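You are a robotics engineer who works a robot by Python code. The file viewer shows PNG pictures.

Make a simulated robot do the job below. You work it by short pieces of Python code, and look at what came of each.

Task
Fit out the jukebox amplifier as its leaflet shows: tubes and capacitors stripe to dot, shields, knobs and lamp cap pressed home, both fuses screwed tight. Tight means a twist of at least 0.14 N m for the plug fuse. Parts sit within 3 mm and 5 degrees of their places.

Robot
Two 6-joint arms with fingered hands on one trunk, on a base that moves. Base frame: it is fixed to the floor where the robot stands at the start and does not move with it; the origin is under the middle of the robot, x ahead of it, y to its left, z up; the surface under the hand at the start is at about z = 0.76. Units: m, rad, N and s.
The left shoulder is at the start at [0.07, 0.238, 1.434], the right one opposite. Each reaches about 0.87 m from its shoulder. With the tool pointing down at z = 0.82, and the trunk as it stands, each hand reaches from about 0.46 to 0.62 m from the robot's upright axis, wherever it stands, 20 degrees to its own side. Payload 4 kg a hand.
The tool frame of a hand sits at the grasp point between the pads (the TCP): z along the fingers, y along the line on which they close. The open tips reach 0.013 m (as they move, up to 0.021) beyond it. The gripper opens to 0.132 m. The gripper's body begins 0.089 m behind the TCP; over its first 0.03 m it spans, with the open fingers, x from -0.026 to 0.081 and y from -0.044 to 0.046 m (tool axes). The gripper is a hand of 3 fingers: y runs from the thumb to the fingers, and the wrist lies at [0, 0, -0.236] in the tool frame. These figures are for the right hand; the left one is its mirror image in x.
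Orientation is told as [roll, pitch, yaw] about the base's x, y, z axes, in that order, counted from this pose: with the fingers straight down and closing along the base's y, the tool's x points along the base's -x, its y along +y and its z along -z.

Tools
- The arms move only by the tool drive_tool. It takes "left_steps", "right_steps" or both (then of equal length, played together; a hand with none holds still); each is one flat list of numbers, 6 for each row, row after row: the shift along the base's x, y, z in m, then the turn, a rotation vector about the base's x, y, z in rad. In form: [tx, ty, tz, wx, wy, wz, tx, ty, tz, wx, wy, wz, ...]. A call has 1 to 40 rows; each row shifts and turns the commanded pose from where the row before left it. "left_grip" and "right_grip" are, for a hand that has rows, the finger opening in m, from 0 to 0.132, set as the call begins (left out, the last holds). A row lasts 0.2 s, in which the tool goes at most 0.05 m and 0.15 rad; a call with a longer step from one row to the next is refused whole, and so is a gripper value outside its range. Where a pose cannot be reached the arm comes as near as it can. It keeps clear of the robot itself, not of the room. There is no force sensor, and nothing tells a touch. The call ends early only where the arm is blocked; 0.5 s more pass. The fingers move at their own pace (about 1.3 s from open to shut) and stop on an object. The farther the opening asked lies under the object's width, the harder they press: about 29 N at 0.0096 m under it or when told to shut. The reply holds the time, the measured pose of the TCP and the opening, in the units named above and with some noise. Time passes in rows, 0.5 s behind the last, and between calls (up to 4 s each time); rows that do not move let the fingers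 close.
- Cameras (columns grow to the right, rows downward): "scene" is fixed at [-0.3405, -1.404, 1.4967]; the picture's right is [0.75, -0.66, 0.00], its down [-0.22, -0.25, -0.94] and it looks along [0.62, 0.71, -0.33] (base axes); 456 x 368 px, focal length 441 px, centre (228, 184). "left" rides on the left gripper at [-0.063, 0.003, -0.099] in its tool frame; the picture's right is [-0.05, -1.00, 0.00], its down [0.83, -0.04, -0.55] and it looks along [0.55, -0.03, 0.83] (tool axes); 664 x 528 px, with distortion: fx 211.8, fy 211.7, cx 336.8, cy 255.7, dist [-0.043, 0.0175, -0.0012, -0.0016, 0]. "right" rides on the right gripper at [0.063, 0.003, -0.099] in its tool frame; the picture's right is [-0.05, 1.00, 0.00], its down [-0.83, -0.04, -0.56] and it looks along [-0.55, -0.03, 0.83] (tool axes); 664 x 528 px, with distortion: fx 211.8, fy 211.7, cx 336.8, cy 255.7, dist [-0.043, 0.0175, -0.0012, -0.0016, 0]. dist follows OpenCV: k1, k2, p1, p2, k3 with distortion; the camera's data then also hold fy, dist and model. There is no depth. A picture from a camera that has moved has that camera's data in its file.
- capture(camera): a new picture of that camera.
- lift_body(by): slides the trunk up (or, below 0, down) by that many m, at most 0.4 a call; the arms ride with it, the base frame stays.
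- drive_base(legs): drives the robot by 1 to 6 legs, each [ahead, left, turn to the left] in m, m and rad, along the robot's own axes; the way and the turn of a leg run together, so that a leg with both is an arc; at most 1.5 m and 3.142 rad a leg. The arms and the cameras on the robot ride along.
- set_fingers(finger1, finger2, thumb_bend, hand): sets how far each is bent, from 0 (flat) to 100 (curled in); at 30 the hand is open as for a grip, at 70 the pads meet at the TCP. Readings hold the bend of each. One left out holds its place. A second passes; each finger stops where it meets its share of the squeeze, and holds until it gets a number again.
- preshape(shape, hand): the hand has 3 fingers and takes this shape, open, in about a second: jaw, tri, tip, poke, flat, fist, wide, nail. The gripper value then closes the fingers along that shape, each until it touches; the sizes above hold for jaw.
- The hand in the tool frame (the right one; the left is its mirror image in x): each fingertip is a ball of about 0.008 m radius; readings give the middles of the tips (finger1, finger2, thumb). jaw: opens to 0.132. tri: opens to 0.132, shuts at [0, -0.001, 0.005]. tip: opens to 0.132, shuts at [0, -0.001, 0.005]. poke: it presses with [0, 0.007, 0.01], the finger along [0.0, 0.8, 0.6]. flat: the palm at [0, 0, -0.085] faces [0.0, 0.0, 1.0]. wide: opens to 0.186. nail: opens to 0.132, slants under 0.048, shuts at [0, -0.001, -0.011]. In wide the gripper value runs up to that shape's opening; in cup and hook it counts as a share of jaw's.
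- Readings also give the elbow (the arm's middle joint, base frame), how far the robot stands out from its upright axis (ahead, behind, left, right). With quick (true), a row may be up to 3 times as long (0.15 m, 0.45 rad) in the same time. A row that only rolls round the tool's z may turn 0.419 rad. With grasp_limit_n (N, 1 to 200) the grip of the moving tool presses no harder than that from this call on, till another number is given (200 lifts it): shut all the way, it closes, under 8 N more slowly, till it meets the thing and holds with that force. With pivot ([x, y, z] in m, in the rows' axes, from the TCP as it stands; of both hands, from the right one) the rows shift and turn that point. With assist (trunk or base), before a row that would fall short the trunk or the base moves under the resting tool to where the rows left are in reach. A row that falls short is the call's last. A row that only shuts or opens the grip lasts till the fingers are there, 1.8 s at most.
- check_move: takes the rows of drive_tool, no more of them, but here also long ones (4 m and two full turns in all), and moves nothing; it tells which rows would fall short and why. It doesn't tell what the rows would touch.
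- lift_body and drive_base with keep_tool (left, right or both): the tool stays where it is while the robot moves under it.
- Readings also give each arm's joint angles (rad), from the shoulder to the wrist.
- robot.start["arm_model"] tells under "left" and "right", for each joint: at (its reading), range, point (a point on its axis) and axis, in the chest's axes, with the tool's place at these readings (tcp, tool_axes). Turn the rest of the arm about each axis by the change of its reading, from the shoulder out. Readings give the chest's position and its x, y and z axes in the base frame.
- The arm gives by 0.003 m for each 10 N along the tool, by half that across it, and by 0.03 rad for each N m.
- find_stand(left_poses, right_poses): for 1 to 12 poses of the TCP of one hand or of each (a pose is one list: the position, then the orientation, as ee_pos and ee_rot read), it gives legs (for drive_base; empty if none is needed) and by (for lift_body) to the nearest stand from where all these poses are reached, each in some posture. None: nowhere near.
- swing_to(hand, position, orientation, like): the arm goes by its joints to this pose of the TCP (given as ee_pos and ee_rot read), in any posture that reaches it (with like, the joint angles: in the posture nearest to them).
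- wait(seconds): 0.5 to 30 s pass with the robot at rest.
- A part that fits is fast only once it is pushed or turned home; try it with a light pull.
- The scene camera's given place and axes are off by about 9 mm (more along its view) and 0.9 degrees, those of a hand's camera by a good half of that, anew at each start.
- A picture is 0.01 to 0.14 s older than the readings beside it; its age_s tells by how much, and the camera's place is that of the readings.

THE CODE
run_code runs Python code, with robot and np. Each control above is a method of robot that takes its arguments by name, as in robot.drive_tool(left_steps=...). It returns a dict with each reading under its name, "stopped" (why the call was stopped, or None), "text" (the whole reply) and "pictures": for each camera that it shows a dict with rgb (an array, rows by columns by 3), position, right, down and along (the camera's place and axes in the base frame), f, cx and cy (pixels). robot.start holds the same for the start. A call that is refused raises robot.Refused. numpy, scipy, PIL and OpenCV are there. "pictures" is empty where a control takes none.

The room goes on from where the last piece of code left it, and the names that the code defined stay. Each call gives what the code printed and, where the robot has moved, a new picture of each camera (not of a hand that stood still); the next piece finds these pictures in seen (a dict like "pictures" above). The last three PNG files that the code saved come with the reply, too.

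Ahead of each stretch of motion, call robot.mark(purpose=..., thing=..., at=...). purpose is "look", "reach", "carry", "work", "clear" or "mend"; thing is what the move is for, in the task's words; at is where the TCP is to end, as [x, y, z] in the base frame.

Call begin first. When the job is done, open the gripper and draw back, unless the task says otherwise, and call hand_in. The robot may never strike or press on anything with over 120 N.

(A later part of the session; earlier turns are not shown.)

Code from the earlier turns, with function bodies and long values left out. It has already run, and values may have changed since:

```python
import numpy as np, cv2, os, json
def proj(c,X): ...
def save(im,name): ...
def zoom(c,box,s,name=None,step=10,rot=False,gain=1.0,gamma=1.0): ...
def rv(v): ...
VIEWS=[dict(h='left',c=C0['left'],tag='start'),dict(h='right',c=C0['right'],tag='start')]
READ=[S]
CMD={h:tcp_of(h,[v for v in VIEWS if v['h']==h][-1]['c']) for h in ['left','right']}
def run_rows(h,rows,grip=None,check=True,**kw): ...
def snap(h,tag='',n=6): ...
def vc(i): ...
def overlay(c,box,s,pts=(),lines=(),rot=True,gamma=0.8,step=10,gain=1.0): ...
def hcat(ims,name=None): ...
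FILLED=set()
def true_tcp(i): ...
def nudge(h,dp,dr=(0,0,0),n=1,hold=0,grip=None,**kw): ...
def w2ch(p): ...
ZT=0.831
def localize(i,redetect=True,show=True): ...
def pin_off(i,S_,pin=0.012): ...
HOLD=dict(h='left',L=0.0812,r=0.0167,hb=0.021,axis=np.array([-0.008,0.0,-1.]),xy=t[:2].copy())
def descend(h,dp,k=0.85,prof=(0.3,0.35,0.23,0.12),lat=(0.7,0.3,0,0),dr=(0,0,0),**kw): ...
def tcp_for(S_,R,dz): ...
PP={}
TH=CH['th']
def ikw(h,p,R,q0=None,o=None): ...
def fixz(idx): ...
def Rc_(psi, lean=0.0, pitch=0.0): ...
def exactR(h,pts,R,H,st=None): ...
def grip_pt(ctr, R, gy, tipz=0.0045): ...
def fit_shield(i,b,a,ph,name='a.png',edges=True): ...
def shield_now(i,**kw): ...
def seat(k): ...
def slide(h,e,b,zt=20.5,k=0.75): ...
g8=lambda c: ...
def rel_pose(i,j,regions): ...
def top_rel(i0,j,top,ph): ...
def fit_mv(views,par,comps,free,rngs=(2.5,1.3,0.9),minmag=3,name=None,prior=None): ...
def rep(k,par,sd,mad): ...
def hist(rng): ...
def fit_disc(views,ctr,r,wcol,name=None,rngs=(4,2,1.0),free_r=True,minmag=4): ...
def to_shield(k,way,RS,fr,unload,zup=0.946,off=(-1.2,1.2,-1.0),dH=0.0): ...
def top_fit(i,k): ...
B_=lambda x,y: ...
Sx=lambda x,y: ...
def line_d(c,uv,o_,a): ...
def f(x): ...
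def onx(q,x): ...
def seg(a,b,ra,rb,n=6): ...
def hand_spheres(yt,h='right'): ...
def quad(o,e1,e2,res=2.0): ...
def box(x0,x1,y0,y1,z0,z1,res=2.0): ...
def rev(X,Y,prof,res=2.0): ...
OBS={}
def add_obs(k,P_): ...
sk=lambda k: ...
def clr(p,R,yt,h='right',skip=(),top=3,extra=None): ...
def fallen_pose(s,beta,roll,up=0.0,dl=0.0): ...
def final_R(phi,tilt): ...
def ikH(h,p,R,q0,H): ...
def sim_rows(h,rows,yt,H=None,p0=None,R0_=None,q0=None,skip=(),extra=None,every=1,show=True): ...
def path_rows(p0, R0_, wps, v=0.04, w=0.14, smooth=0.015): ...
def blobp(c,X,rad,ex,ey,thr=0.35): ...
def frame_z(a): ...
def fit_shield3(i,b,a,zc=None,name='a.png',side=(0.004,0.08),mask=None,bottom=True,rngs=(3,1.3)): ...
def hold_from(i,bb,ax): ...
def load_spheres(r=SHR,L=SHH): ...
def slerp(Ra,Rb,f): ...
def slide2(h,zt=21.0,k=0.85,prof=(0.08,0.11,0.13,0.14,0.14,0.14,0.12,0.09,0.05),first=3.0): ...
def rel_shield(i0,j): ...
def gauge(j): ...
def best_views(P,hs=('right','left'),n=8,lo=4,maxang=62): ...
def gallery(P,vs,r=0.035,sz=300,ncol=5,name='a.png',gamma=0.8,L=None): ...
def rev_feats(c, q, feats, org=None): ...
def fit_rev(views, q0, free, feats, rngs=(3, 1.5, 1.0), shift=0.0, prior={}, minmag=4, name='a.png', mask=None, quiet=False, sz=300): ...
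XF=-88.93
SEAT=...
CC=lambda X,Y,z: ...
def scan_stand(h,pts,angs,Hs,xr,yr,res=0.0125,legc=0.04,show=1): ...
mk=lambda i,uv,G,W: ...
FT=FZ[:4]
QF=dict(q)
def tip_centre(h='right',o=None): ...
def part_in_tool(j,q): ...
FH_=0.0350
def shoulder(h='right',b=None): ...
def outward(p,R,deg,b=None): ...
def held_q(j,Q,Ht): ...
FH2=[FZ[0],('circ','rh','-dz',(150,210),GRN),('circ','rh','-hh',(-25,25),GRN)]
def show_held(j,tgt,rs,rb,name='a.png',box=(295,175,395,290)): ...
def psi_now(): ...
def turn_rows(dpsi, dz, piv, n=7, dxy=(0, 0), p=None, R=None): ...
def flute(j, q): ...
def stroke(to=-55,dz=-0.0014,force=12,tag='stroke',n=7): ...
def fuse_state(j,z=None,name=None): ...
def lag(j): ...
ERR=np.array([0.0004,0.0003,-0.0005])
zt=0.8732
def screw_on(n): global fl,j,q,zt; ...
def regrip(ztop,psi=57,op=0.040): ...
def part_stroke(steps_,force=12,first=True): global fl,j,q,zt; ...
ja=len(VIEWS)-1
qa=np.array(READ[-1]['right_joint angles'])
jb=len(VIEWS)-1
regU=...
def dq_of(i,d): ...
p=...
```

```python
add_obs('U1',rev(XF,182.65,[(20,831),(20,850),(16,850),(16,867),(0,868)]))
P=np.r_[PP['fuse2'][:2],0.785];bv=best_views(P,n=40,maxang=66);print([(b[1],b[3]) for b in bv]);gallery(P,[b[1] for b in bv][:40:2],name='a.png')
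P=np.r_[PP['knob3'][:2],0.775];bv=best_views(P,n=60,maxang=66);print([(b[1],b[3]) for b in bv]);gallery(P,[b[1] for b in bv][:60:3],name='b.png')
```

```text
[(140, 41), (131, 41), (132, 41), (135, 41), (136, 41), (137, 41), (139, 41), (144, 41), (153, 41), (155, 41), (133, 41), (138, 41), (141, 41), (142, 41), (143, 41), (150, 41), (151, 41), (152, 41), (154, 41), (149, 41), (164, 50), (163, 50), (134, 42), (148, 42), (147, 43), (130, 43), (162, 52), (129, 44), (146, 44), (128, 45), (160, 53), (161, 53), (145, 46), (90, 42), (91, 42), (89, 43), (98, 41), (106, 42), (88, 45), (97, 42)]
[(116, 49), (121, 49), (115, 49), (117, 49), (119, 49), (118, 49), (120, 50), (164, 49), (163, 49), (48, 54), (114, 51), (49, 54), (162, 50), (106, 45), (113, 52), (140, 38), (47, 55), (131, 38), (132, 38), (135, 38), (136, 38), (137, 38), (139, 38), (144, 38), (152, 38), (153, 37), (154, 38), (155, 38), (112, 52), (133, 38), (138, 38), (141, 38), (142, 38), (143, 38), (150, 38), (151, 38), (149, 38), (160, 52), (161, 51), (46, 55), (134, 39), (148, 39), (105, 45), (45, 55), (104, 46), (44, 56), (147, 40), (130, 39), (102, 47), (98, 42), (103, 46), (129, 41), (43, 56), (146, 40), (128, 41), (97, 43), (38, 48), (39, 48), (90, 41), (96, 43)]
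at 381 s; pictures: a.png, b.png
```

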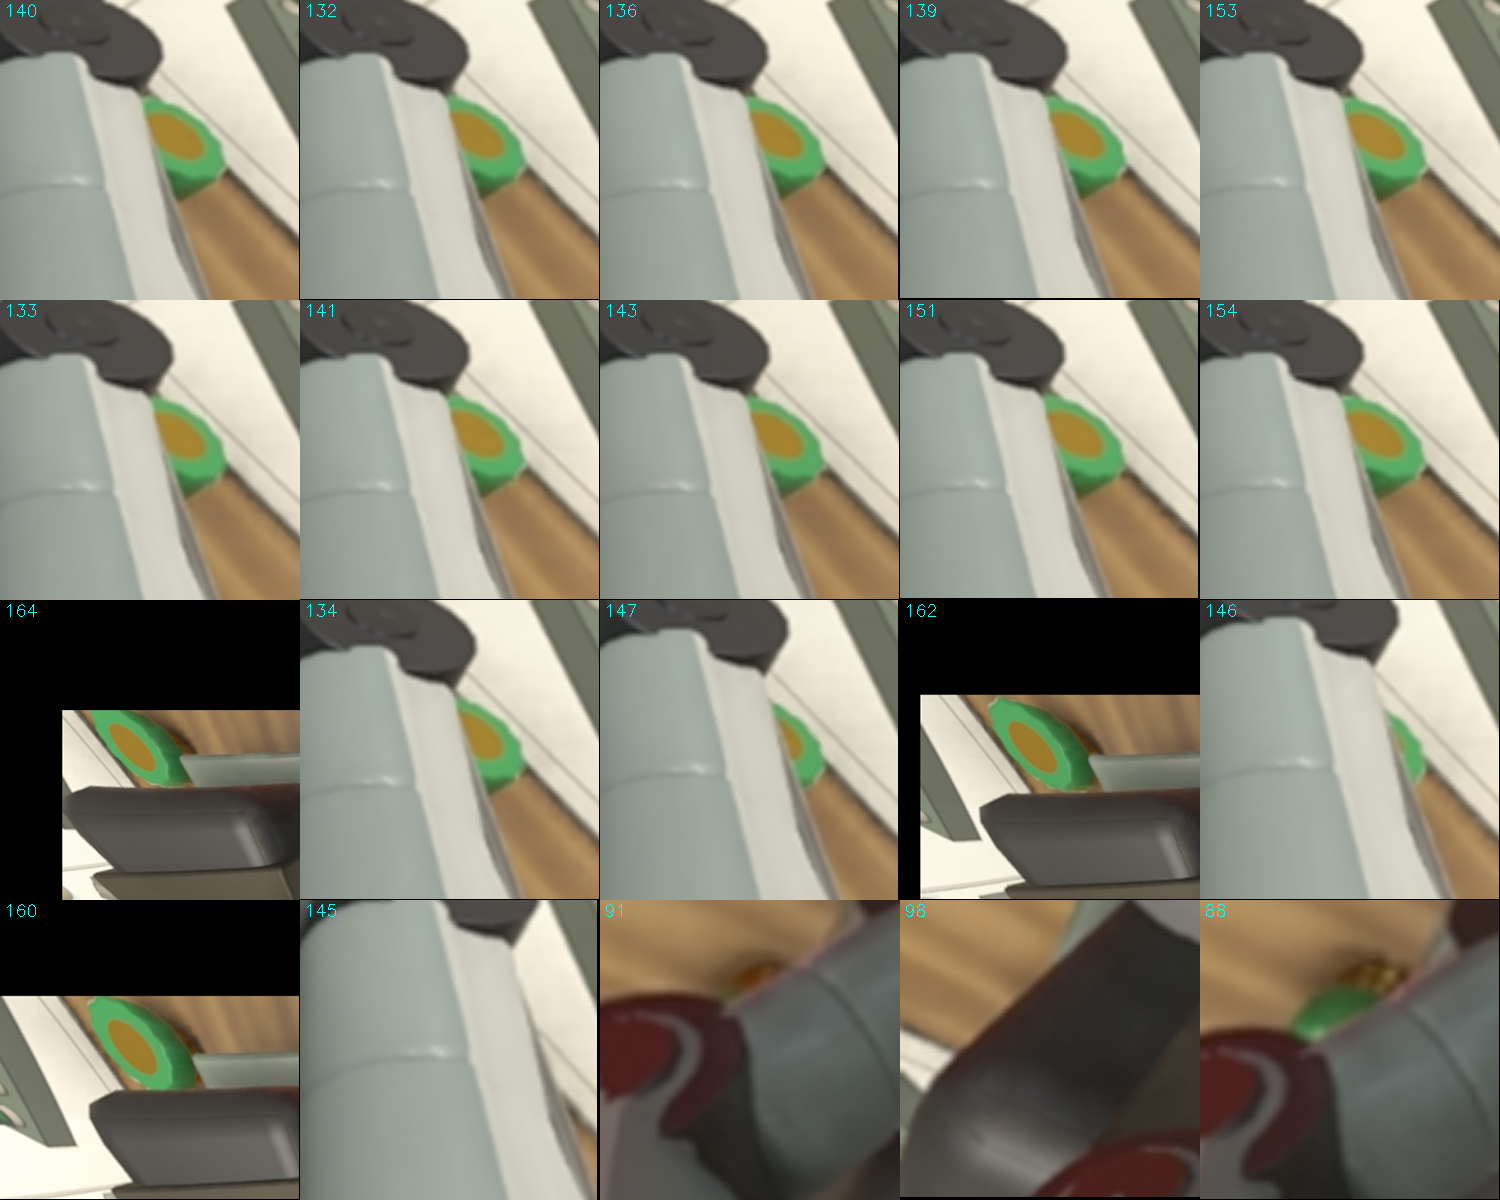

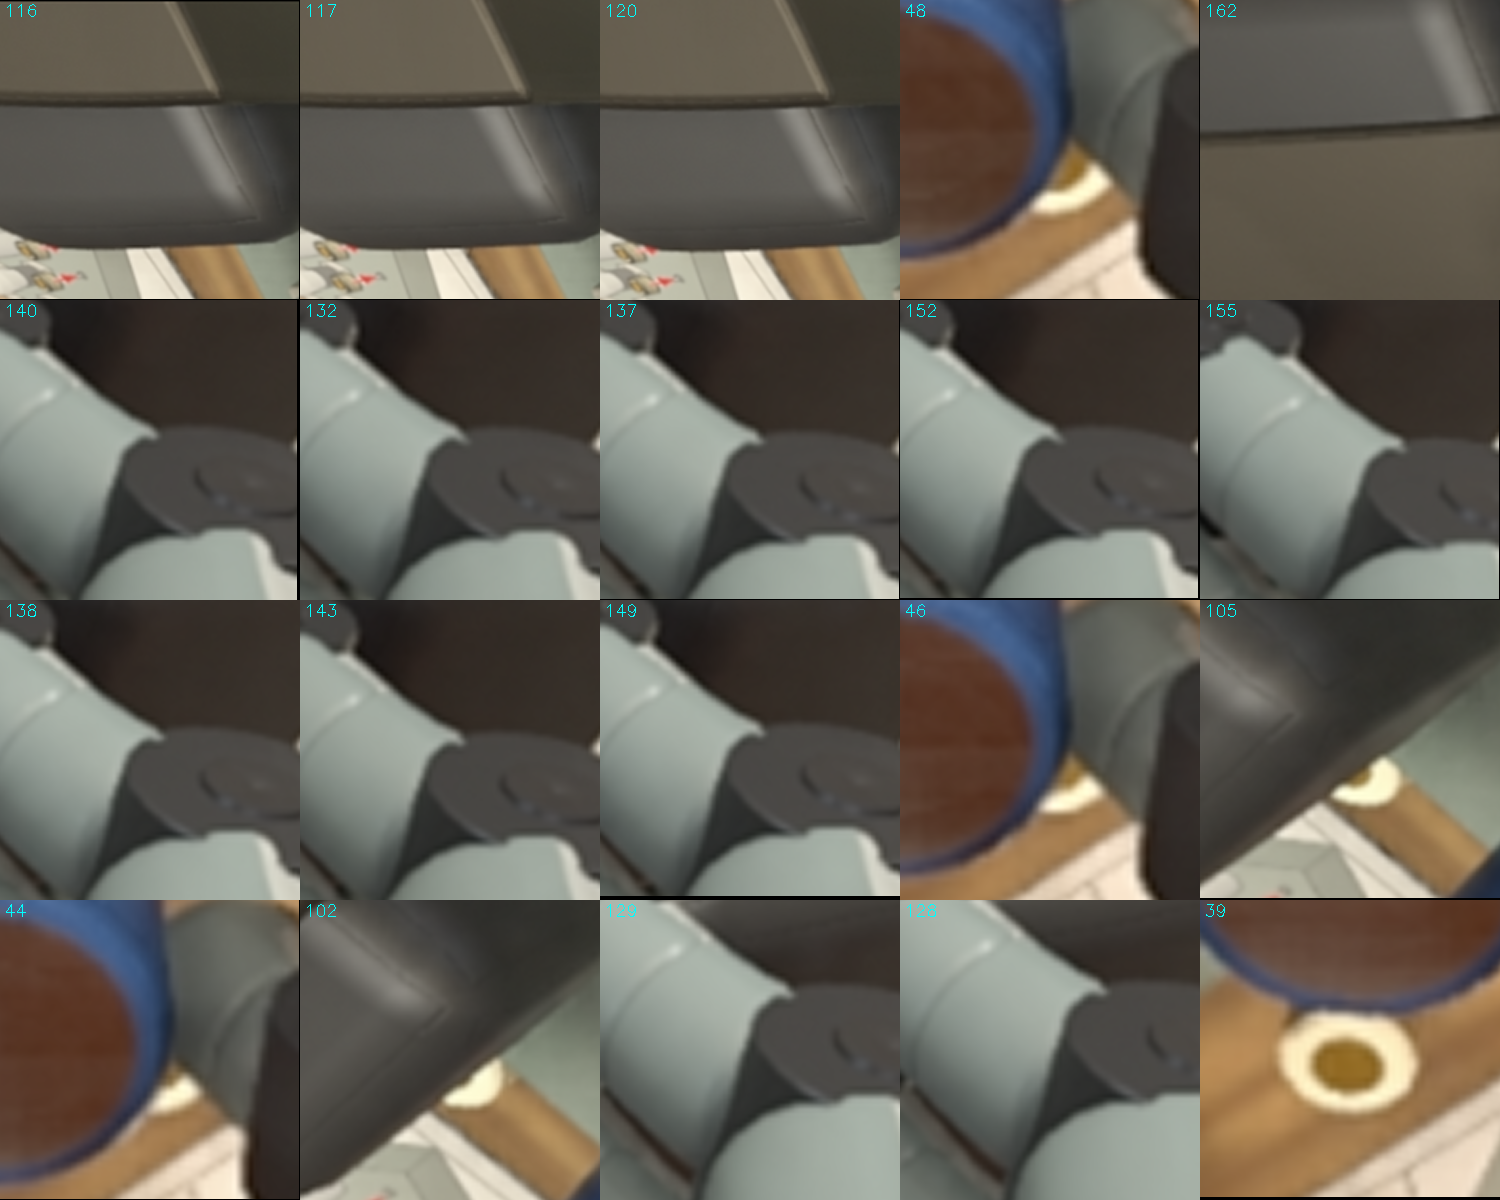

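```python
q=fit_rev([159,160,162,111],dict(QF,x=PP['fuse2'][0],y=PP['fuse2'][1],z=0.7957),['x','y'],FH2[:1],rngs=(5,3,1.5),shift=0.5,name=None);F2=np.array([q['x'],q['y'],q['z']]);print(w2ch(F2)*1e3)
def show_obs(i,keys,box=(0,0,664,528),s=2,name='a.png'):
    c=vc(i);pts=[]
    for k,col in zip(keys,[(255,0,0),(0,255,0),(0,255,255),(255,0,255),(255,255,0)]):
        P_=OBS[k].data;ch=w2ch(P_);lo,hi=ch.min(0),ch.max(0);e=(np.isclose(ch,lo,atol=2e-4)|np.isclose(ch,hi,atol=2e-4)).sum(1)>=2
        pts.append((proj(c,P_[e][::2]),col));print(k,(lo*1e3).round(),(hi*1e3).round())
    return overlay(c,box,s,pts,[],rot=False,step=0)
hcat([show_obs(159,['trR','chassis','leaflet'],(100,0,400,260),2.6),show_obs(145,['trR','chassis'],(340,130,600,390),2.6)],'a.png')
for psi in list(range(0,35,4))+list(range(128,180,6))+list(range(-178,-138,6)):
    R=Rc_(psi);g=grip_pt(F2-[0,0,0.004],R,0.0015)
    print(psi,[min((clr(g+[0,0,z],R,28,skip=('fuse2',),top=4)[n] for z in (0,0.02,0.05))) for n in (0,1)])
```

```text
x 718.59(0.27) y -396.08(0.14) | mad 0.09 [32, 32, 32, 0] [-0.  -1.9 -0.6 -3.1 -1.1 -2.8  0.   0. ]
[ 172.39758918 -240.03058809  795.7       ]
trR [  48. -225.  831.] [ 120. -156.  916.]
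chassis [-136. -237.  761.] [122. 222. 831.]
leaflet [ 216. -494.  762.] [ 378.  -72. 1029.]
trR [  48. -225.  831.] [ 120. -156.  916.]
chassis [-136. -237.  761.] [122. 222. 831.]
0 [(-4.4, 'trR', 'cam'), (18.2, 'table', 'f10')]
4 [(0.3, 'trR', 'cam'), (18.2, 'table', 'f10')]
8 [(5.1, 'trR', 'cam'), (18.2, 'table', 'f10')]
12 [(9.8, 'trR', 'cam'), (17.6, 'chassis', 'f11')]
16 [(14.5, 'trR', 'cam'), (14.7, 'chassis', 'f11')]
20 [(11.9, 'chassis', 'f11'), (12.5, 'trR', 'f11')]
24 [(9.3, 'chassis', 'f11'), (9.6, 'trR', 'f11')]
28 [(6.8, 'chassis', 'f11'), (7.0, 'trR', 'f11')]
32 [(4.4, 'trR', 'f11'), (4.5, 'chassis', 'f11')]
128 [(11.0, 'chassis', 'f21'), (12.9, 'trR', 'box')]
134 [(10.7, 'trR', 'box'), (15.3, 'chassis', 'f21')]
140 [(8.9, 'trR', 'box'), (18.2, 'table', 'f10')]
146 [(7.4, 'trR', 'box'), (18.2, 'table', 'f10')]
152 [(6.8, 'trR', 'box'), (18.2, 'table', 'f10')]
158 [(7.2, 'trR', 'box'), (18.2, 'table', 'f10')]
164 [(7.5, 'trR', 'box'), (18.2, 'table', 'f10')]
170 [(7.5, 'trR', 'box'), (18.2, 'table', 'f10')]
176 [(6.4, 'trR', 'box'), (18.2, 'table', 'f10')]
-178 [(6.2, 'trR', 'box'), (18.2, 'table', 'f10')]
-172 [(7.0, 'trR', 'box'), (18.2, 'table', 'f10')]
-166 [(8.7, 'trR', 'box'), (18.2, 'table', 'f10')]
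-160 [(11.1, 'trR', 'box'), (18.2, 'table', 'f10')]
-154 [(14.0, 'trR', 'box'), (17.4, 'chassis', 'th1')]
-148 [(12.9, 'chassis', 'th1'), (13.0, 'trR', 'th1')]
-142 [(8.6, 'trR', 'th1'), (8.8, 'chassis', 'th1')]
at 381 s; pictures: a.png
```

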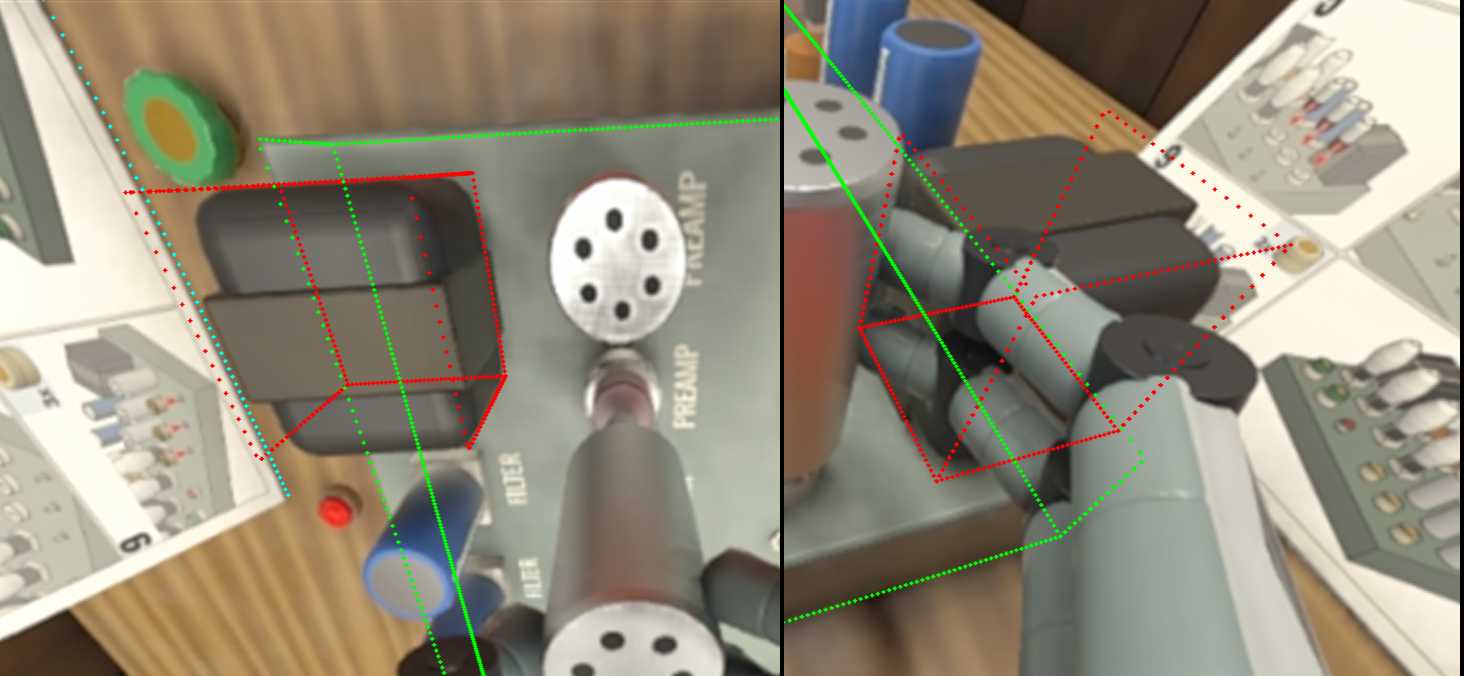

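```python
RF=Rc_(17);gF=grip_pt(F2-[0,0,0.004],RF,0.0015);off=np.array([0.0003,-0.0005,-0.0006])
p0,R0_=CMD['right'];hov=gF+[0,0,0.05]-off
Rm=Rc_(-5)
rows=path_rows(p0,R0_,[(p0+[0,0,0.032],R0_),(CC(-108,100,0.905),Rc_(-25)),(CC(-95,-170,0.91),Rc_(0)),(CC(-20,-315,0.905),RF),(CC(140,-300,0.885),RF),(hov+[0,-0.008,0.012],RF),(hov,RF)],v=0.042,w=0.14,smooth=0.03)
print(len(rows),robot.check_move(right_steps=[float(x) for x in rows.ravel()])['text'])
_=sim_rows('right',rows,30)
```

```text
22 right hand would fall short: row 14, 15 (row 14: joint 1 at its end (1 is at the shoulder); short by 0.015 m and 0.017 rad; another posture of the arm reaches the last pose; with assist the robot looks for a place from which the rows are in reach)
right fingertips at the last pose, as now bent (base frame): [[0.705, -0.371, 0.836], [0.729, -0.369, 0.837], [0.724, -0.43, 0.837]]
0 [-90. 180. 886.] [ 0.42 -0.08  1.04 -0.07 -1.46  0.61] dq 0.07  [(11.8, 'U1', 'f10'), (14.8, 'O1', 'f21')]
1 [-95. 159. 899.] [ 0.32 -0.09  1.22 -0.08 -1.54  0.49] dq 0.18  [(18.5, 'U1', 'f10'), (19.1, 'O1', 'f21')]
2 [-101.  130.  902.] [ 0.22 -0.1   1.37 -0.09 -1.59  0.34] dq 0.15  [(22.9, 'U1', 'f10'), (32.4, 'O1', 'f21')]
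3 [-107.   99.  905.] [ 0.12 -0.1   1.51 -0.1  -1.62  0.2 ] dq 0.14  [(42.2, 'U1', 'f10'), (42.2, 'U2', 'f20')]
4 [-106.   59.  906.] [-0.01 -0.08  1.65 -0.08 -1.65  0.11] dq 0.15  [(43.8, 'U2', 'f10'), (44.1, 'O2', 'f21')]
5 [-104.   18.  907.] [-0.13 -0.05  1.78 -0.05 -1.66  0.04] dq 0.13  [(45.3, 'O3', 'f20'), (47.0, 'PI', 'f20')]
6 [-102.  -23.  907.] [-0.25 -0.01  1.9  -0.01 -1.65 -0.02] dq 0.12  [(47.6, 'V', 'th0'), (47.9, 'O3', 'f21')]
7 [-100.  -64.  908.] [-0.38  0.05  2.    0.04 -1.62 -0.06] dq 0.13  [(45.6, 'O4', 'f20'), (50.4, 'V', 'th0')]
8 [ -98. -106.  909.] [-0.51  0.12  2.08  0.1  -1.57 -0.09] dq 0.13  [(44.9, 'V', 'f20'), (45.2, 'B', 'th0')]
9 [ -96. -147.  910.] [-0.64  0.2   2.15  0.16 -1.5  -0.11] dq 0.13  [(46.9, 'B', 'f20'), (48.7, 'T', 'th0')]
10 [ -87. -186.  909.] [-0.77  0.34  2.19  0.24 -1.4  -0.09] dq 0.14  [(43.9, 'P2', 'f20'), (47.1, 'T', 'th0')]
11 [ -68. -223.  908.] [-0.9   0.53  2.2   0.34 -1.25 -0.04] dq 0.19  [(30.1, 'P3', 'f20'), (37.1, 'P2', 'f21')]
12 [ -49. -259.  907.] [-1.04  0.73  2.19  0.4  -1.07  0.02] dq 0.20  [(14.1, 'P3', 'f20'), (50.2, 'P2', 'f21')]
13 [ -30. -296.  906.] [-1.15  0.92  2.16  0.4  -0.87  0.11] dq 0.20 e 0.0226 [(25.3, 'P3', 'f21'), (67.1, 'chassis', 'f20')]
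14 [  -0. -313.  903.] [-1.15  1.41  2.22  0.19 -0.64  0.7 ] dq 0.60 e 0.2674 [(33.8, 'P3', 'f21'), (56.6, 'trR', 'f21')]
15 [  40. -309.  897.] [-1.15  1.5   2.08  0.28 -0.49  0.69] dq 0.15 e 0.2587 [(30.2, 'trR', 'f21'), (37.4, 'P3', 'f11')]
16 [  81. -306.  892.] [-1.15  1.64  1.92  0.3  -0.32  0.8 ] dq 0.17 e 0.1490 [(23.6, 'trR', 'f21'), (52.9, 'P3', 'f11')]
17 [ 122. -302.  887.] [-1.15  1.48  1.8   0.88 -0.34  0.08] dq 0.72 e 0.1912 [(18.2, 'trR', 'f21'), (53.1, 'chassis', 'f20')]
18 [ 151. -283.  875.] [-1.04  1.21  1.64  1.11 -0.56 -0.43] dq 0.51  [(3.4, 'trR', 'f11'), (37.2, 'chassis', 'f10')]
19 [ 170. -253.  855.] [-0.77  1.03  1.5   1.09 -0.77 -0.64] dq 0.26  [(11.7, 'trR', 'f11'), (26.1, 'chassis', 'f10')]
20 [ 172. -243.  845.] [-0.69  0.96  1.45  1.05 -0.82 -0.68] dq 0.08  [(13.6, 'trR', 'f11'), (23.1, 'chassis', 'f10')]
21 [ 172. -241.  842.] [-0.67  0.95  1.44  1.04 -0.83 -0.69] dq 0.02  [(14.0, 'trR', 'f11'), (22.9, 'chassis', 'f10')]
worst (3.4, 'trR', 'f11', 18)
at 381 s; pictures: scene
```

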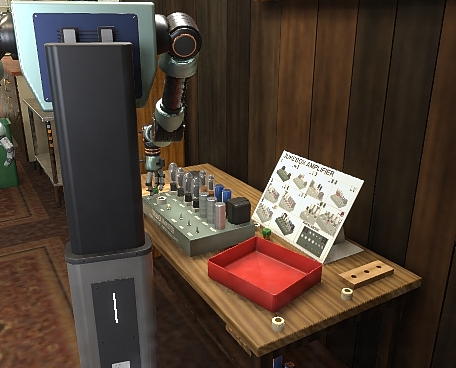

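```python
def tilt(R,az,deg):
    d=np.array([np.cos(np.radians(az)+TH),np.sin(np.radians(az)+TH),0]);return rv(np.cross(d,[0,0,1.])*np.radians(deg))@R
def best_tilt(p,want=0.12):
    H=READ[-1]['chest position'][2]
    for deg in (0,4,8,12,16,20,25,30):
        m=[(float(exactR('right',[p],tilt(np.diag([-1,1,-1.]),az,deg),H)[0]),az) for az in (range(-180,180,20) if deg else [0])]
        if max(m)[0]>=want: return deg,max(m)[1],round(max(m)[0],2)
    return None,max(m)
for X,Y,z in [(-105,60,0.93),(-80,-90,0.96),(-40,-130,0.965),(0,-150,0.965),(60,-170,0.965),(120,-200,0.96),(172,-240,0.955),(172,-240,0.93),(172,-240,0.90),(172,-240,0.87),(181,-67,0.90),(181,-80,0.93),(181,-100,0.96),(181,-163,0.96),(181,-163,0.92)]:
    print((X,Y,z),best_tilt(CC(X,Y,z)))
```

```text
(-105, 60, 0.93) (0, 0, 0.12)
(-80, -90, 0.96) (0, 0, 0.27)
(-40, -130, 0.965) (0, 0, 0.27)
(0, -150, 0.965) (0, 0, 0.22)
(60, -170, 0.965) (8, -60, 0.14)
(120, -200, 0.96) (20, -60, 0.17)
(172, -240, 0.955) (25, -80, 0.12)
(172, -240, 0.93) (20, -80, 0.14)
(172, -240, 0.9) (12, -80, 0.14)
(172, -240, 0.87) (0, 0, 0.15)
(181, -67, 0.9) (0, 0, 0.31)
(181, -80, 0.93) (0, 0, 0.25)
(181, -100, 0.96) (0, 0, 0.15)
(181, -163, 0.96) (12, -100, 0.13)
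(181, -163, 0.92) (4, -100, 0.15)
at 381 s; pictures: none, as the robot has not moved
```

```python
rows=path_rows(p0,R0_,[(p0+[0,0,0.034],R0_),(CC(-110,70,0.92),Rc_(-25)),(CC(-75,-90,0.958),Rc_(0)),(CC(20,-130,0.965),RF),(CC(150,-125,0.958),tilt(RF,-90,5)),(CC(180,-170,0.915),tilt(RF,-90,5)),(CC(176,-232,0.862),RF),(hov,RF)],v=0.042,w=0.14,smooth=0.025)
t=robot.check_move(right_steps=[float(x) for x in rows.ravel()])['text'];print(len(rows),t)
_=sim_rows('right',rows,30)
```

```text
20 every row is in reach
right fingertips at the last pose, as now bent (base frame): [[0.705, -0.371, 0.835], [0.728, -0.369, 0.836], [0.724, -0.43, 0.836]]
0 [-90. 181. 886.] [ 0.42 -0.08  1.04 -0.07 -1.46  0.61] dq 0.07  [(12.3, 'U1', 'f10'), (14.9, 'O1', 'f21')]
1 [-95. 154. 903.] [ 0.3  -0.09  1.26 -0.08 -1.56  0.5 ] dq 0.22  [(19.6, 'O1', 'f21'), (23.2, 'U1', 'f10')]
2 [-102.  115.  911.] [ 0.17 -0.1   1.46 -0.09 -1.63  0.35] dq 0.20  [(36.6, 'U1', 'f10'), (40.2, 'O2', 'f20')]
3 [-108.   76.  919.] [ 0.04 -0.1   1.64 -0.1  -1.68  0.2 ] dq 0.18  [(44.8, 'O2', 'f21'), (56.3, 'U2', 'f20')]
4 [-103.   38.  928.] [-0.07 -0.07  1.79 -0.06 -1.72  0.08] dq 0.15  [(49.6, 'O3', 'f20'), (54.2, 'O2', 'f21')]
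5 [-95.  -0. 937.] [-0.17 -0.    1.92 -0.   -1.75 -0.01] dq 0.13  [(42.7, 'O3', 'f20'), (60.2, 'O4', 'f20')]
6 [-86. -39. 946.] [-0.28  0.08  2.04  0.08 -1.76 -0.07] dq 0.12  [(40.7, 'O4', 'f20'), (53.3, 'O3', 'f20')]
7 [-78. -77. 955.] [-0.4   0.2   2.15  0.19 -1.74 -0.1 ] dq 0.12  [(38.1, 'O4', 'f20'), (55.3, 'P1', 'f20')]
8 [ -51. -100.  960.] [-0.47  0.42  2.18  0.38 -1.67 -0.09] dq 0.22  [(31.5, 'O4', 'f20'), (34.0, 'P1', 'f20')]
9 [ -14. -116.  963.] [-0.53  0.69  2.17  0.58 -1.52 -0.08] dq 0.27  [(29.0, 'P2', 'th0'), (29.0, 'P1', 'f20')]
10 [  24. -129.  965.] [-0.61  0.95  2.13  0.75 -1.33 -0.09] dq 0.26  [(31.0, 'P1', 'f10'), (35.2, 'P2', 'th0')]
11 [  64. -128.  963.] [-0.6   1.06  2.02  0.88 -1.26 -0.14] dq 0.12  [(25.2, 'F2', 'f20'), (35.0, 'trR', 'th0')]
12 [ 104. -127.  960.] [-0.55  1.1   1.9   0.96 -1.25 -0.23] dq 0.12  [(22.6, 'F2', 'f10'), (33.6, 'trR', 'th0')]
13 [ 143. -126.  958.] [-0.48  1.1   1.77  1.02 -1.27 -0.36] dq 0.13  [(28.4, 'F2', 'f10'), (42.7, 'trR', 'th0')]
14 [ 165. -147.  937.] [-0.51  1.09  1.68  1.03 -1.2  -0.44] dq 0.09  [(35.8, 'trR', 'f10'), (38.8, 'F2', 'f10')]
15 [ 179. -174.  912.] [-0.55  1.08  1.59  1.05 -1.11 -0.52] dq 0.10  [(30.2, 'trR', 'f10'), (50.7, 'F2', 'f11')]
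16 [ 178. -204.  886.] [-0.65  1.07  1.55  1.07 -0.95 -0.56] dq 0.16  [(21.7, 'trR', 'f11'), (52.6, 'chassis', 'f10')]
17 [ 175. -233.  858.] [-0.7   1.01  1.49  1.07 -0.83 -0.64] dq 0.11  [(16.7, 'trR', 'f11'), (31.8, 'chassis', 'f10')]
18 [ 173. -240.  845.] [-0.68  0.96  1.45  1.05 -0.83 -0.69] dq 0.05  [(14.4, 'trR', 'f11'), (24.0, 'chassis', 'f10')]
19 [ 172. -241.  842.] [-0.67  0.95  1.44  1.04 -0.83 -0.69] dq 0.01  [(14.0, 'trR', 'f11'), (22.9, 'chassis', 'f10')]
worst (12.3, 'U1', 'f10', 0)
at 381 s; pictures: scene
```

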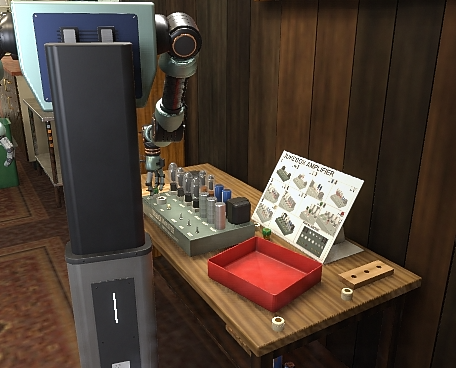

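```python
mid=CC(180,-195,0.897)
rows=path_rows(p0,R0_,[(p0+[0,0,0.036],R0_),(CC(-112,70,0.925),Rc_(-25)),(CC(-82,-95,0.965),Rc_(0)),(CC(20,-133,0.973),RF),(CC(160,-128,0.965),tilt(RF,-90,6)),(CC(183,-165,0.925),tilt(RF,-90,5)),(mid,RF)],v=0.038,w=0.14,smooth=0.02)
_=sim_rows('right',rows,30,show=False)
robot.mark(purpose='reach',thing='fuse',at=[float(x) for x in gF])
run_rows('right',rows)
snap('right','behind',10);localize(-1);j=len(VIEWS)-1
```

```text
worst (11.6, 'U1', 'f10', 0)
t=386.3 stopped=None w=0.0431 cmd [ 0.7338 -0.353   0.897 ] [0.     0.     0.1243]
   view 192 cam-cmd mm [ 2.2  0.5 -1.1] mrad [-1.4 -0.4 -3.9] | read-cmd mm [ 1.6 -0.9 -0. ]
   no landmarks
at 386 s; pictures: scene, right
```

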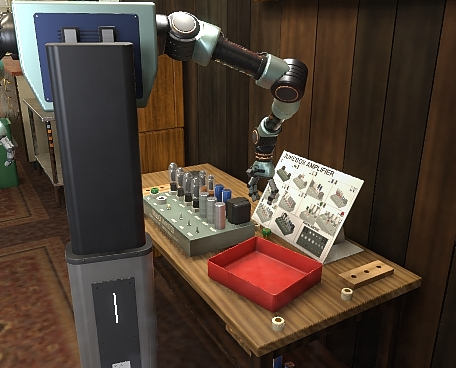

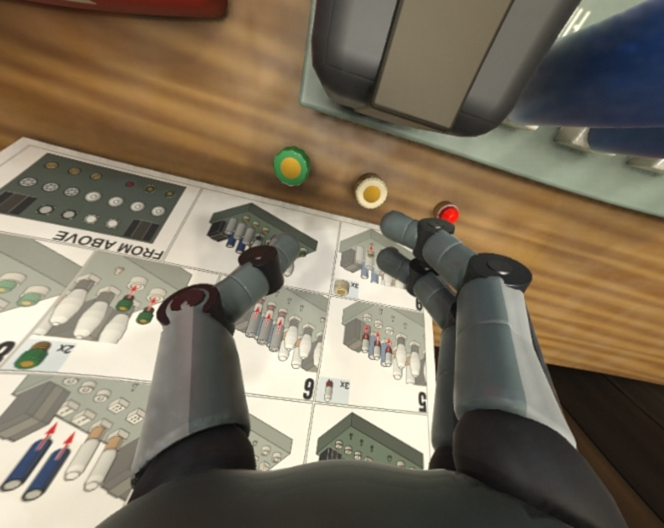

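```python
q=fit_rev([j],dict(QF,x=F2[0],y=F2[1],z=0.7957),['x','y'],FH2[:1],rngs=(5,3,1.5),name=None);t=np.array([q['x'],q['y'],q['z']]);print(w2ch(t)*1e3)
save(hcat([zoom(VIEWS[j]['c'],(345,165,400,220),10),zoom(VIEWS[j]['c'],(425,190,470,235),12)]),'b.png')
p,R=true_tcp(j);g=grip_pt(t-[0,0,0.004],RF,0.0015);dp=g+[0,0,0.028]-p
p0,R0_=CMD['right'];hv=p0+dp*[0.9,1,1]+[0,0,0]
hv=p0+dp
rows=path_rows(p0,R0_,[(hv+[0,0.002,0.022],RF),(hv,RF)],v=0.03,smooth=0.012)
_=sim_rows('right',rows,30,show=False)
run_rows('right',rows)
snap('right','hover fuse2',8);j=len(VIEWS)-1
q=fit_rev([j],q,['x','y'],FT,rngs=(5,3,1.5),name='a.png');q2=fit_rev([j],q,['x','y','z'],FT,rngs=(1.5,1.2),name=None)
t=np.array([q['x'],q['y'],q['z']]);p,R=true_tcp(j);g=grip_pt(t-[0,0,0.004],RF,0.0015);dp=g-p;print(dp*1e3)
```

```text
x 717.15(0.05) y -397.62(0.05) | mad 0.01 [32] 
[ 171.23682348 -241.79033256  795.7       ]
worst (10.9, 'trR', 'f11', 3)
t=387.9 stopped=None w=0.0431 cmd [ 0.7151 -0.3996  0.8208] [0.     0.     0.1243]
   view 193 cam-cmd mm [ 2.2 -1.7 -1.4] mrad [-0.9 -1.4 -4.6] | read-cmd mm [ 1.5 -1.3 -0.4]
   x 718.01(0.04) y -398.48(0.04) | mad 0.19 [65] 
   x 718.43(0.16) y -398.42(0.04) z 794.88(0.32) | mad 0.11 [65] 
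[  0.93111771   1.29752051 -27.6819675 ]
at 388 s; pictures: scene, right, b.png, a.png
```

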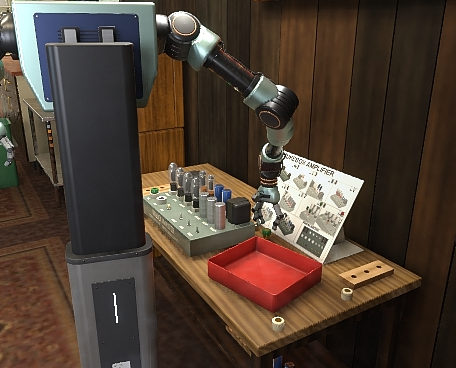

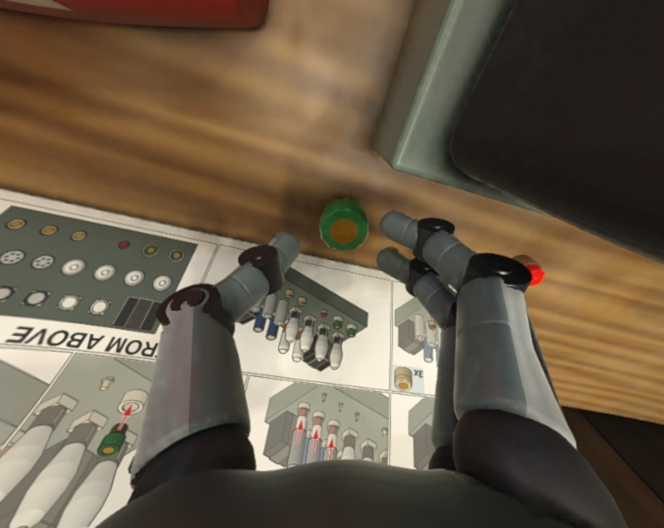

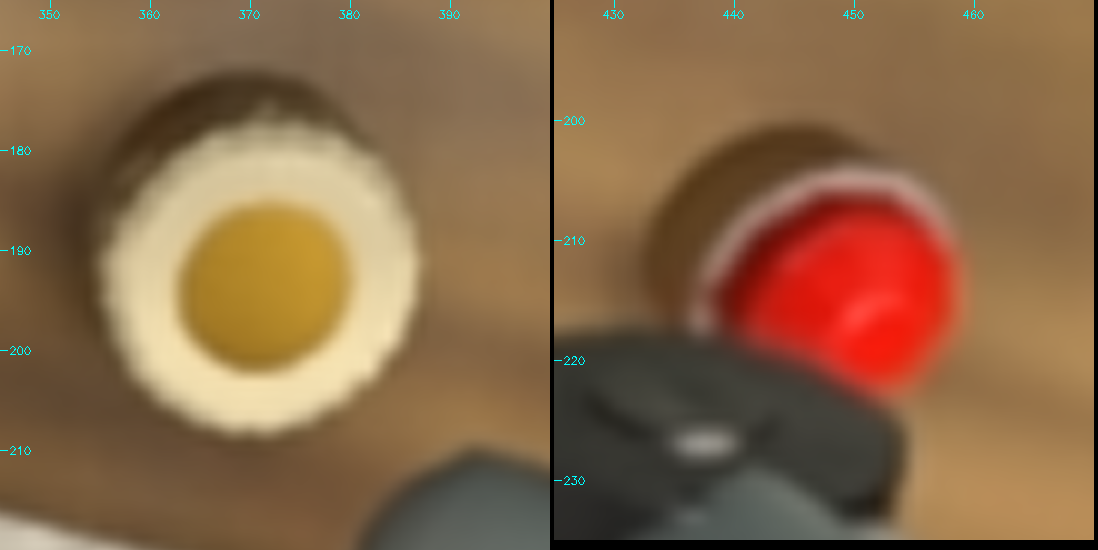

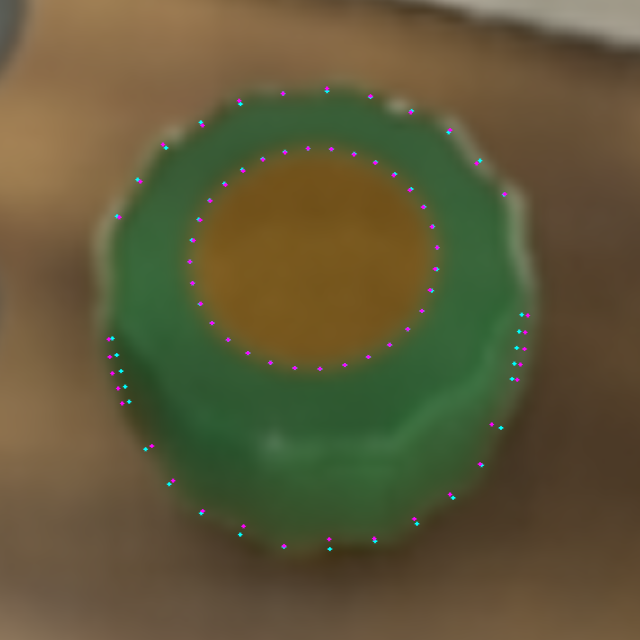

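```python
descend('right',dp+[0.0002,0,0],k=0.7,prof=(0.4,0.4,0.2),lat=(0.7,0.3,0))
snap('right','pre fuse2',8);j=len(VIEWS)-1
q=fit_rev([j],q,['x','y','z'],FT,rngs=(5,3,1.5),name=None,prior=dict(z=0.0005));print('top in tool',(part_in_tool(j,q)*1e3).round(2))
```

```text
t=388.9 stopped=None w=0.0431 cmd [ 0.7159 -0.3987  0.7931] [0.     0.     0.1243]
   view 194 cam-cmd mm [ 2.4 -1.5 -0.9] mrad [-0.2  2.8 -3.3] | read-cmd mm [ 1.8 -1.8 -1.3]
   x 717.79(0.14) y -397.50(0.03) z 795.16(0.22) | mad 0.09 [60] 
top in tool [ 0.15  2.66 -2.94]
at 389 s; pictures: scene, right
```

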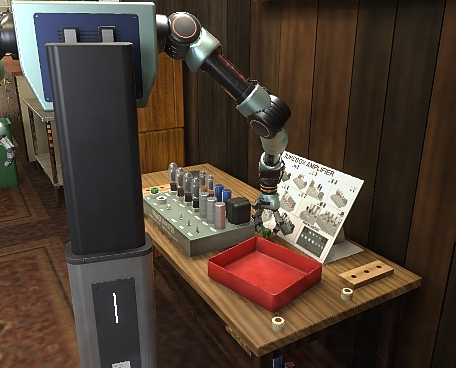

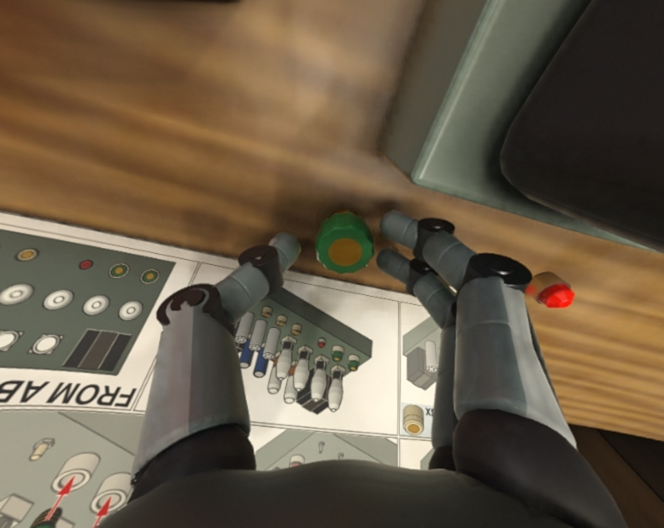

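```python
nudge('right',RF@[0,0.001,0.0013],grip=0.0,grasp_limit_n=12,hold=3)
snap('right','grip fuse2',8);j=len(VIEWS)-1
q=fit_rev([j],q,['x','y','z'],FH2,rngs=(4,2,1.2),name=None);tt=part_in_tool(j,q);print('top in tool',(tt*1e3).round(2),'tips',(tip_centre()*1e3).round(2),READ[-1]['right_fingertips'])
OBS.pop('fuse2');HOLD.update(xy=np.array([0.0004,0.0014]),L=tt[2]+FH_,axis=np.array([0,0,-1.]))
tgt=SEAT['U2'];RU=Rc_(57);hov=tcp_for(tgt,RU,0.007)-ERR
p0,R0_=CMD['right']
rows=path_rows(p0,R0_,[(p0+[0,0,0.02],RF),(p0+[0.002,0.003,0.065],RF),(CC(186,-165,0.925),tilt(RF,-90,5)),(CC(175,-120,0.985),tilt(Rc_(22),-80,14)),(CC(20,-133,0.992),tilt(Rc_(30),-60,6)),(CC(-90,-95,0.98),Rc_(38)),(CC(-115,30,0.925),Rc_(52)),(hov+[-0.003,-0.004,0.014],RU),(hov,RU)],v=0.038,w=0.14,smooth=0.02)
rows=np.r_[[rows[0]*0.35],[rows[0]*0.65],rows[1:]]
t=robot.check_move(right_steps=[float(x) for x in rows.ravel()])['text'];print(len(rows),t)
_=sim_rows('right',rows,22,extra=load_spheres(0.0125,0.035))
```

```text
t=390.2 stopped=None w=0.0235 cmd [ 0.7158 -0.3977  0.7918] [0.     0.     0.1243]
   view 195 cam-cmd mm [ 2.6 -2.4  0.3] mrad [-3.9 -0.4 -3.4] | read-cmd mm [ 2.8 -0.8 -0. ]
   x 718.01(0.17) y -398.42(0.04) z 796.44(0.25) | mad 0.09 [40] 
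top in tool [ 0.15  1.68 -4.34] tips [-1.24  1.69 22.22] [[0.0115, 0.0199, 0.006], [-0.0117, 0.0213, 0.0049], [0.0, -0.0205, 0.0041]]
23 every row is in reach
right fingertips at the last pose, as now bent (base frame): [[0.501, -0.001, 0.881], [0.517, 0.017, 0.883], [0.54, -0.021, 0.883]]
0 [ 170. -242.  799.] [-0.51  0.79  1.26  0.96 -0.85 -0.84] dq 0.02  [(12.7, 'trR', 'f11'), (13.6, 'chassis', 'f11')]
1 [ 170. -242.  813.] [-0.56  0.83  1.32  0.98 -0.86 -0.8 ] dq 0.06  [(12.7, 'trR', 'f11'), (16.4, 'chassis', 'f11')]
2 [ 171. -239.  850.] [-0.69  0.98  1.47  1.05 -0.83 -0.66] dq 0.15  [(13.9, 'trR', 'f11'), (26.4, 'chassis', 'f10')]
3 [ 176. -216.  878.] [-0.68  1.06  1.54  1.07 -0.9  -0.58] dq 0.08  [(20.0, 'trR', 'f11'), (44.1, 'chassis', 'load')]
4 [ 181. -189.  903.] [-0.61  1.09  1.57  1.07 -1.02 -0.54] dq 0.12  [(30.1, 'trR', 'f11'), (58.6, 'F2', 'f11')]
5 [ 185. -162.  929.] [-0.5   1.1   1.6   1.06 -1.18 -0.52] dq 0.15  [(40.5, 'trR', 'f10'), (61.6, 'F2', 'f11')]
6 [ 180. -140.  959.] [-0.37  1.05  1.64  0.98 -1.4  -0.52] dq 0.23  [(50.6, 'trR', 'load'), (61.4, 'F2', 'f10')]
7 [ 170. -121.  984.] [-0.26  0.99  1.69  0.89 -1.6  -0.53] dq 0.20  [(60.6, 'trR', 'load'), (64.8, 'F2', 'f10')]
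8 [ 133. -123.  987.] [-0.35  1.02  1.83  0.91 -1.56 -0.44] dq 0.14  [(41.6, 'F2', 'load'), (46.8, 'trR', 'load')]
9 [  96. -127.  989.] [-0.44  1.03  1.97  0.88 -1.53 -0.36] dq 0.13  [(32.4, 'F2', 'load'), (46.3, 'trR', 'load')]
10 [  58. -130.  990.] [-0.49  0.99  2.09  0.82 -1.53 -0.31] dq 0.12  [(35.2, 'F2', 'load'), (46.8, 'trR', 'load')]
11 [  21. -132.  992.] [-0.53  0.9   2.19  0.71 -1.57 -0.3 ] dq 0.10  [(39.4, 'P2', 'load'), (43.7, 'P1', 'load')]
12 [ -15. -121.  988.] [-0.49  0.68  2.23  0.56 -1.69 -0.43] dq 0.22  [(36.3, 'P1', 'load'), (37.1, 'P2', 'load')]
13 [ -50. -109.  984.] [-0.46  0.45  2.25  0.39 -1.77 -0.59] dq 0.23  [(38.8, 'P1', 'load'), (45.3, 'P2', 'load')]
14 [-85. -96. 980.] [-0.45  0.23  2.26  0.21 -1.81 -0.76] dq 0.22  [(59.3, 'P1', 'load'), (71.0, 'P2', 'th0')]
15 [-96. -65. 967.] [-0.36  0.09  2.17  0.08 -1.81 -0.92] dq 0.16  [(64.5, 'P1', 'th0'), (67.5, 'O4', 'load')]
16 [-103.  -31.  952.] [-0.26 -0.    2.05 -0.   -1.79 -1.04] dq 0.12  [(57.7, 'O4', 'th0'), (71.0, 'P1', 'th0')]
17 [-109.    2.  937.] [-0.17 -0.07  1.92 -0.07 -1.75 -1.13] dq 0.13  [(52.6, 'O4', 'th1'), (65.9, 'PI', 'load')]
18 [-113.   36.  923.] [-0.07 -0.1   1.78 -0.1  -1.7  -1.19] dq 0.14  [(46.5, 'PI', 'load'), (55.2, 'O3', 'th1')]
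19 [-102.   71.  913.] [ 0.04 -0.08  1.62 -0.08 -1.66 -1.21] dq 0.15  [(33.4, 'O3', 'th1'), (34.7, 'U2', 'load')]
20 [-91. 104. 901.] [ 0.15 -0.06  1.45 -0.06 -1.61 -1.24] dq 0.17  [(20.7, 'U2', 'load'), (29.2, 'O2', 'th1')]
21 [-88. 110. 891.] [ 0.18 -0.06  1.39 -0.05 -1.57 -1.24] dq 0.06  [(10.0, 'U2', 'load'), (21.4, 'O2', 'th1')]
22 [-88. 112. 888.] [ 0.18 -0.05  1.37 -0.05 -1.56 -1.24] dq 0.02  [(7.6, 'U2', 'load'), (19.8, 'O2', 'th1')]
worst (7.6, 'U2', 'load', 22)
at 390 s; pictures: scene, right
```

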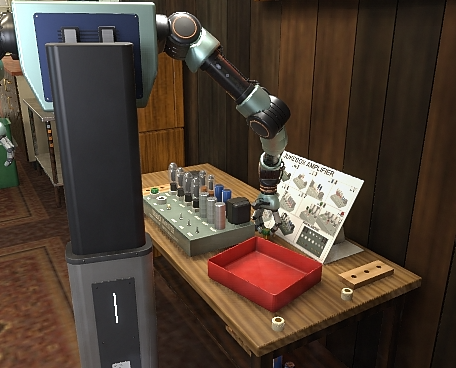

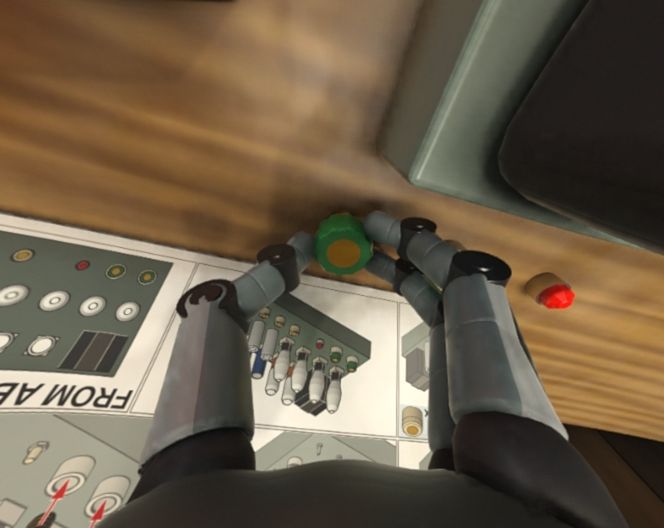

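```python
robot.mark(purpose='carry',thing='fuse',at=[float(x) for x in tgt+[0,0,0.018]])
run_rows('right',rows)
FILLED.add('U1') if isinstance(FILLED,set) else FILLED.append('U1')
snap('right','hover U2',10);localize(-1);j=len(VIEWS)-1;print(list(VIEWS[j].get('pts',{})))
e,b=pin_off(j,tgt,0);show_held(j,tgt,(0.0201,0.0124),0.0115)
q=fit_rev([j],held_q(j,QF,FH_),['x','y','z'],FH2,rngs=(3,1.5,1.2),name=None);print('top in tool',(part_in_tool(j,q)*1e3).round(2),(tip_centre()*1e3).round(2))
```

```text
t=396.0 stopped=None w=0.0235 cmd [ 0.5227 -0.0047  0.8882] [0.     0.     0.8224]
   view 196 cam-cmd mm [ 2.7 -3.  -1.3] mrad [ 1.4 -1.2  3.4] | read-cmd mm [ 3.4 -1.7 -1. ]
   loc n=5 rms 0.07 dv [ 0.1  1.2  0.   0.1 -0.1  1. ]
['lO1', 'lO3', 'lO4', 'lU2', 'lPI']
   base over socket 6.2 mm, pins off [ 2.48 -2.07] mm, tilt [-1.3 -1.5] mrad
   x 524.80(0.12) y -4.56(0.13) z 889.95(0.24) | mad 0.10 [42] 
top in tool [-0.95  1.81 -3.09] [-1.24  1.69 22.22]
at 396 s; pictures: scene, right, a.png
```

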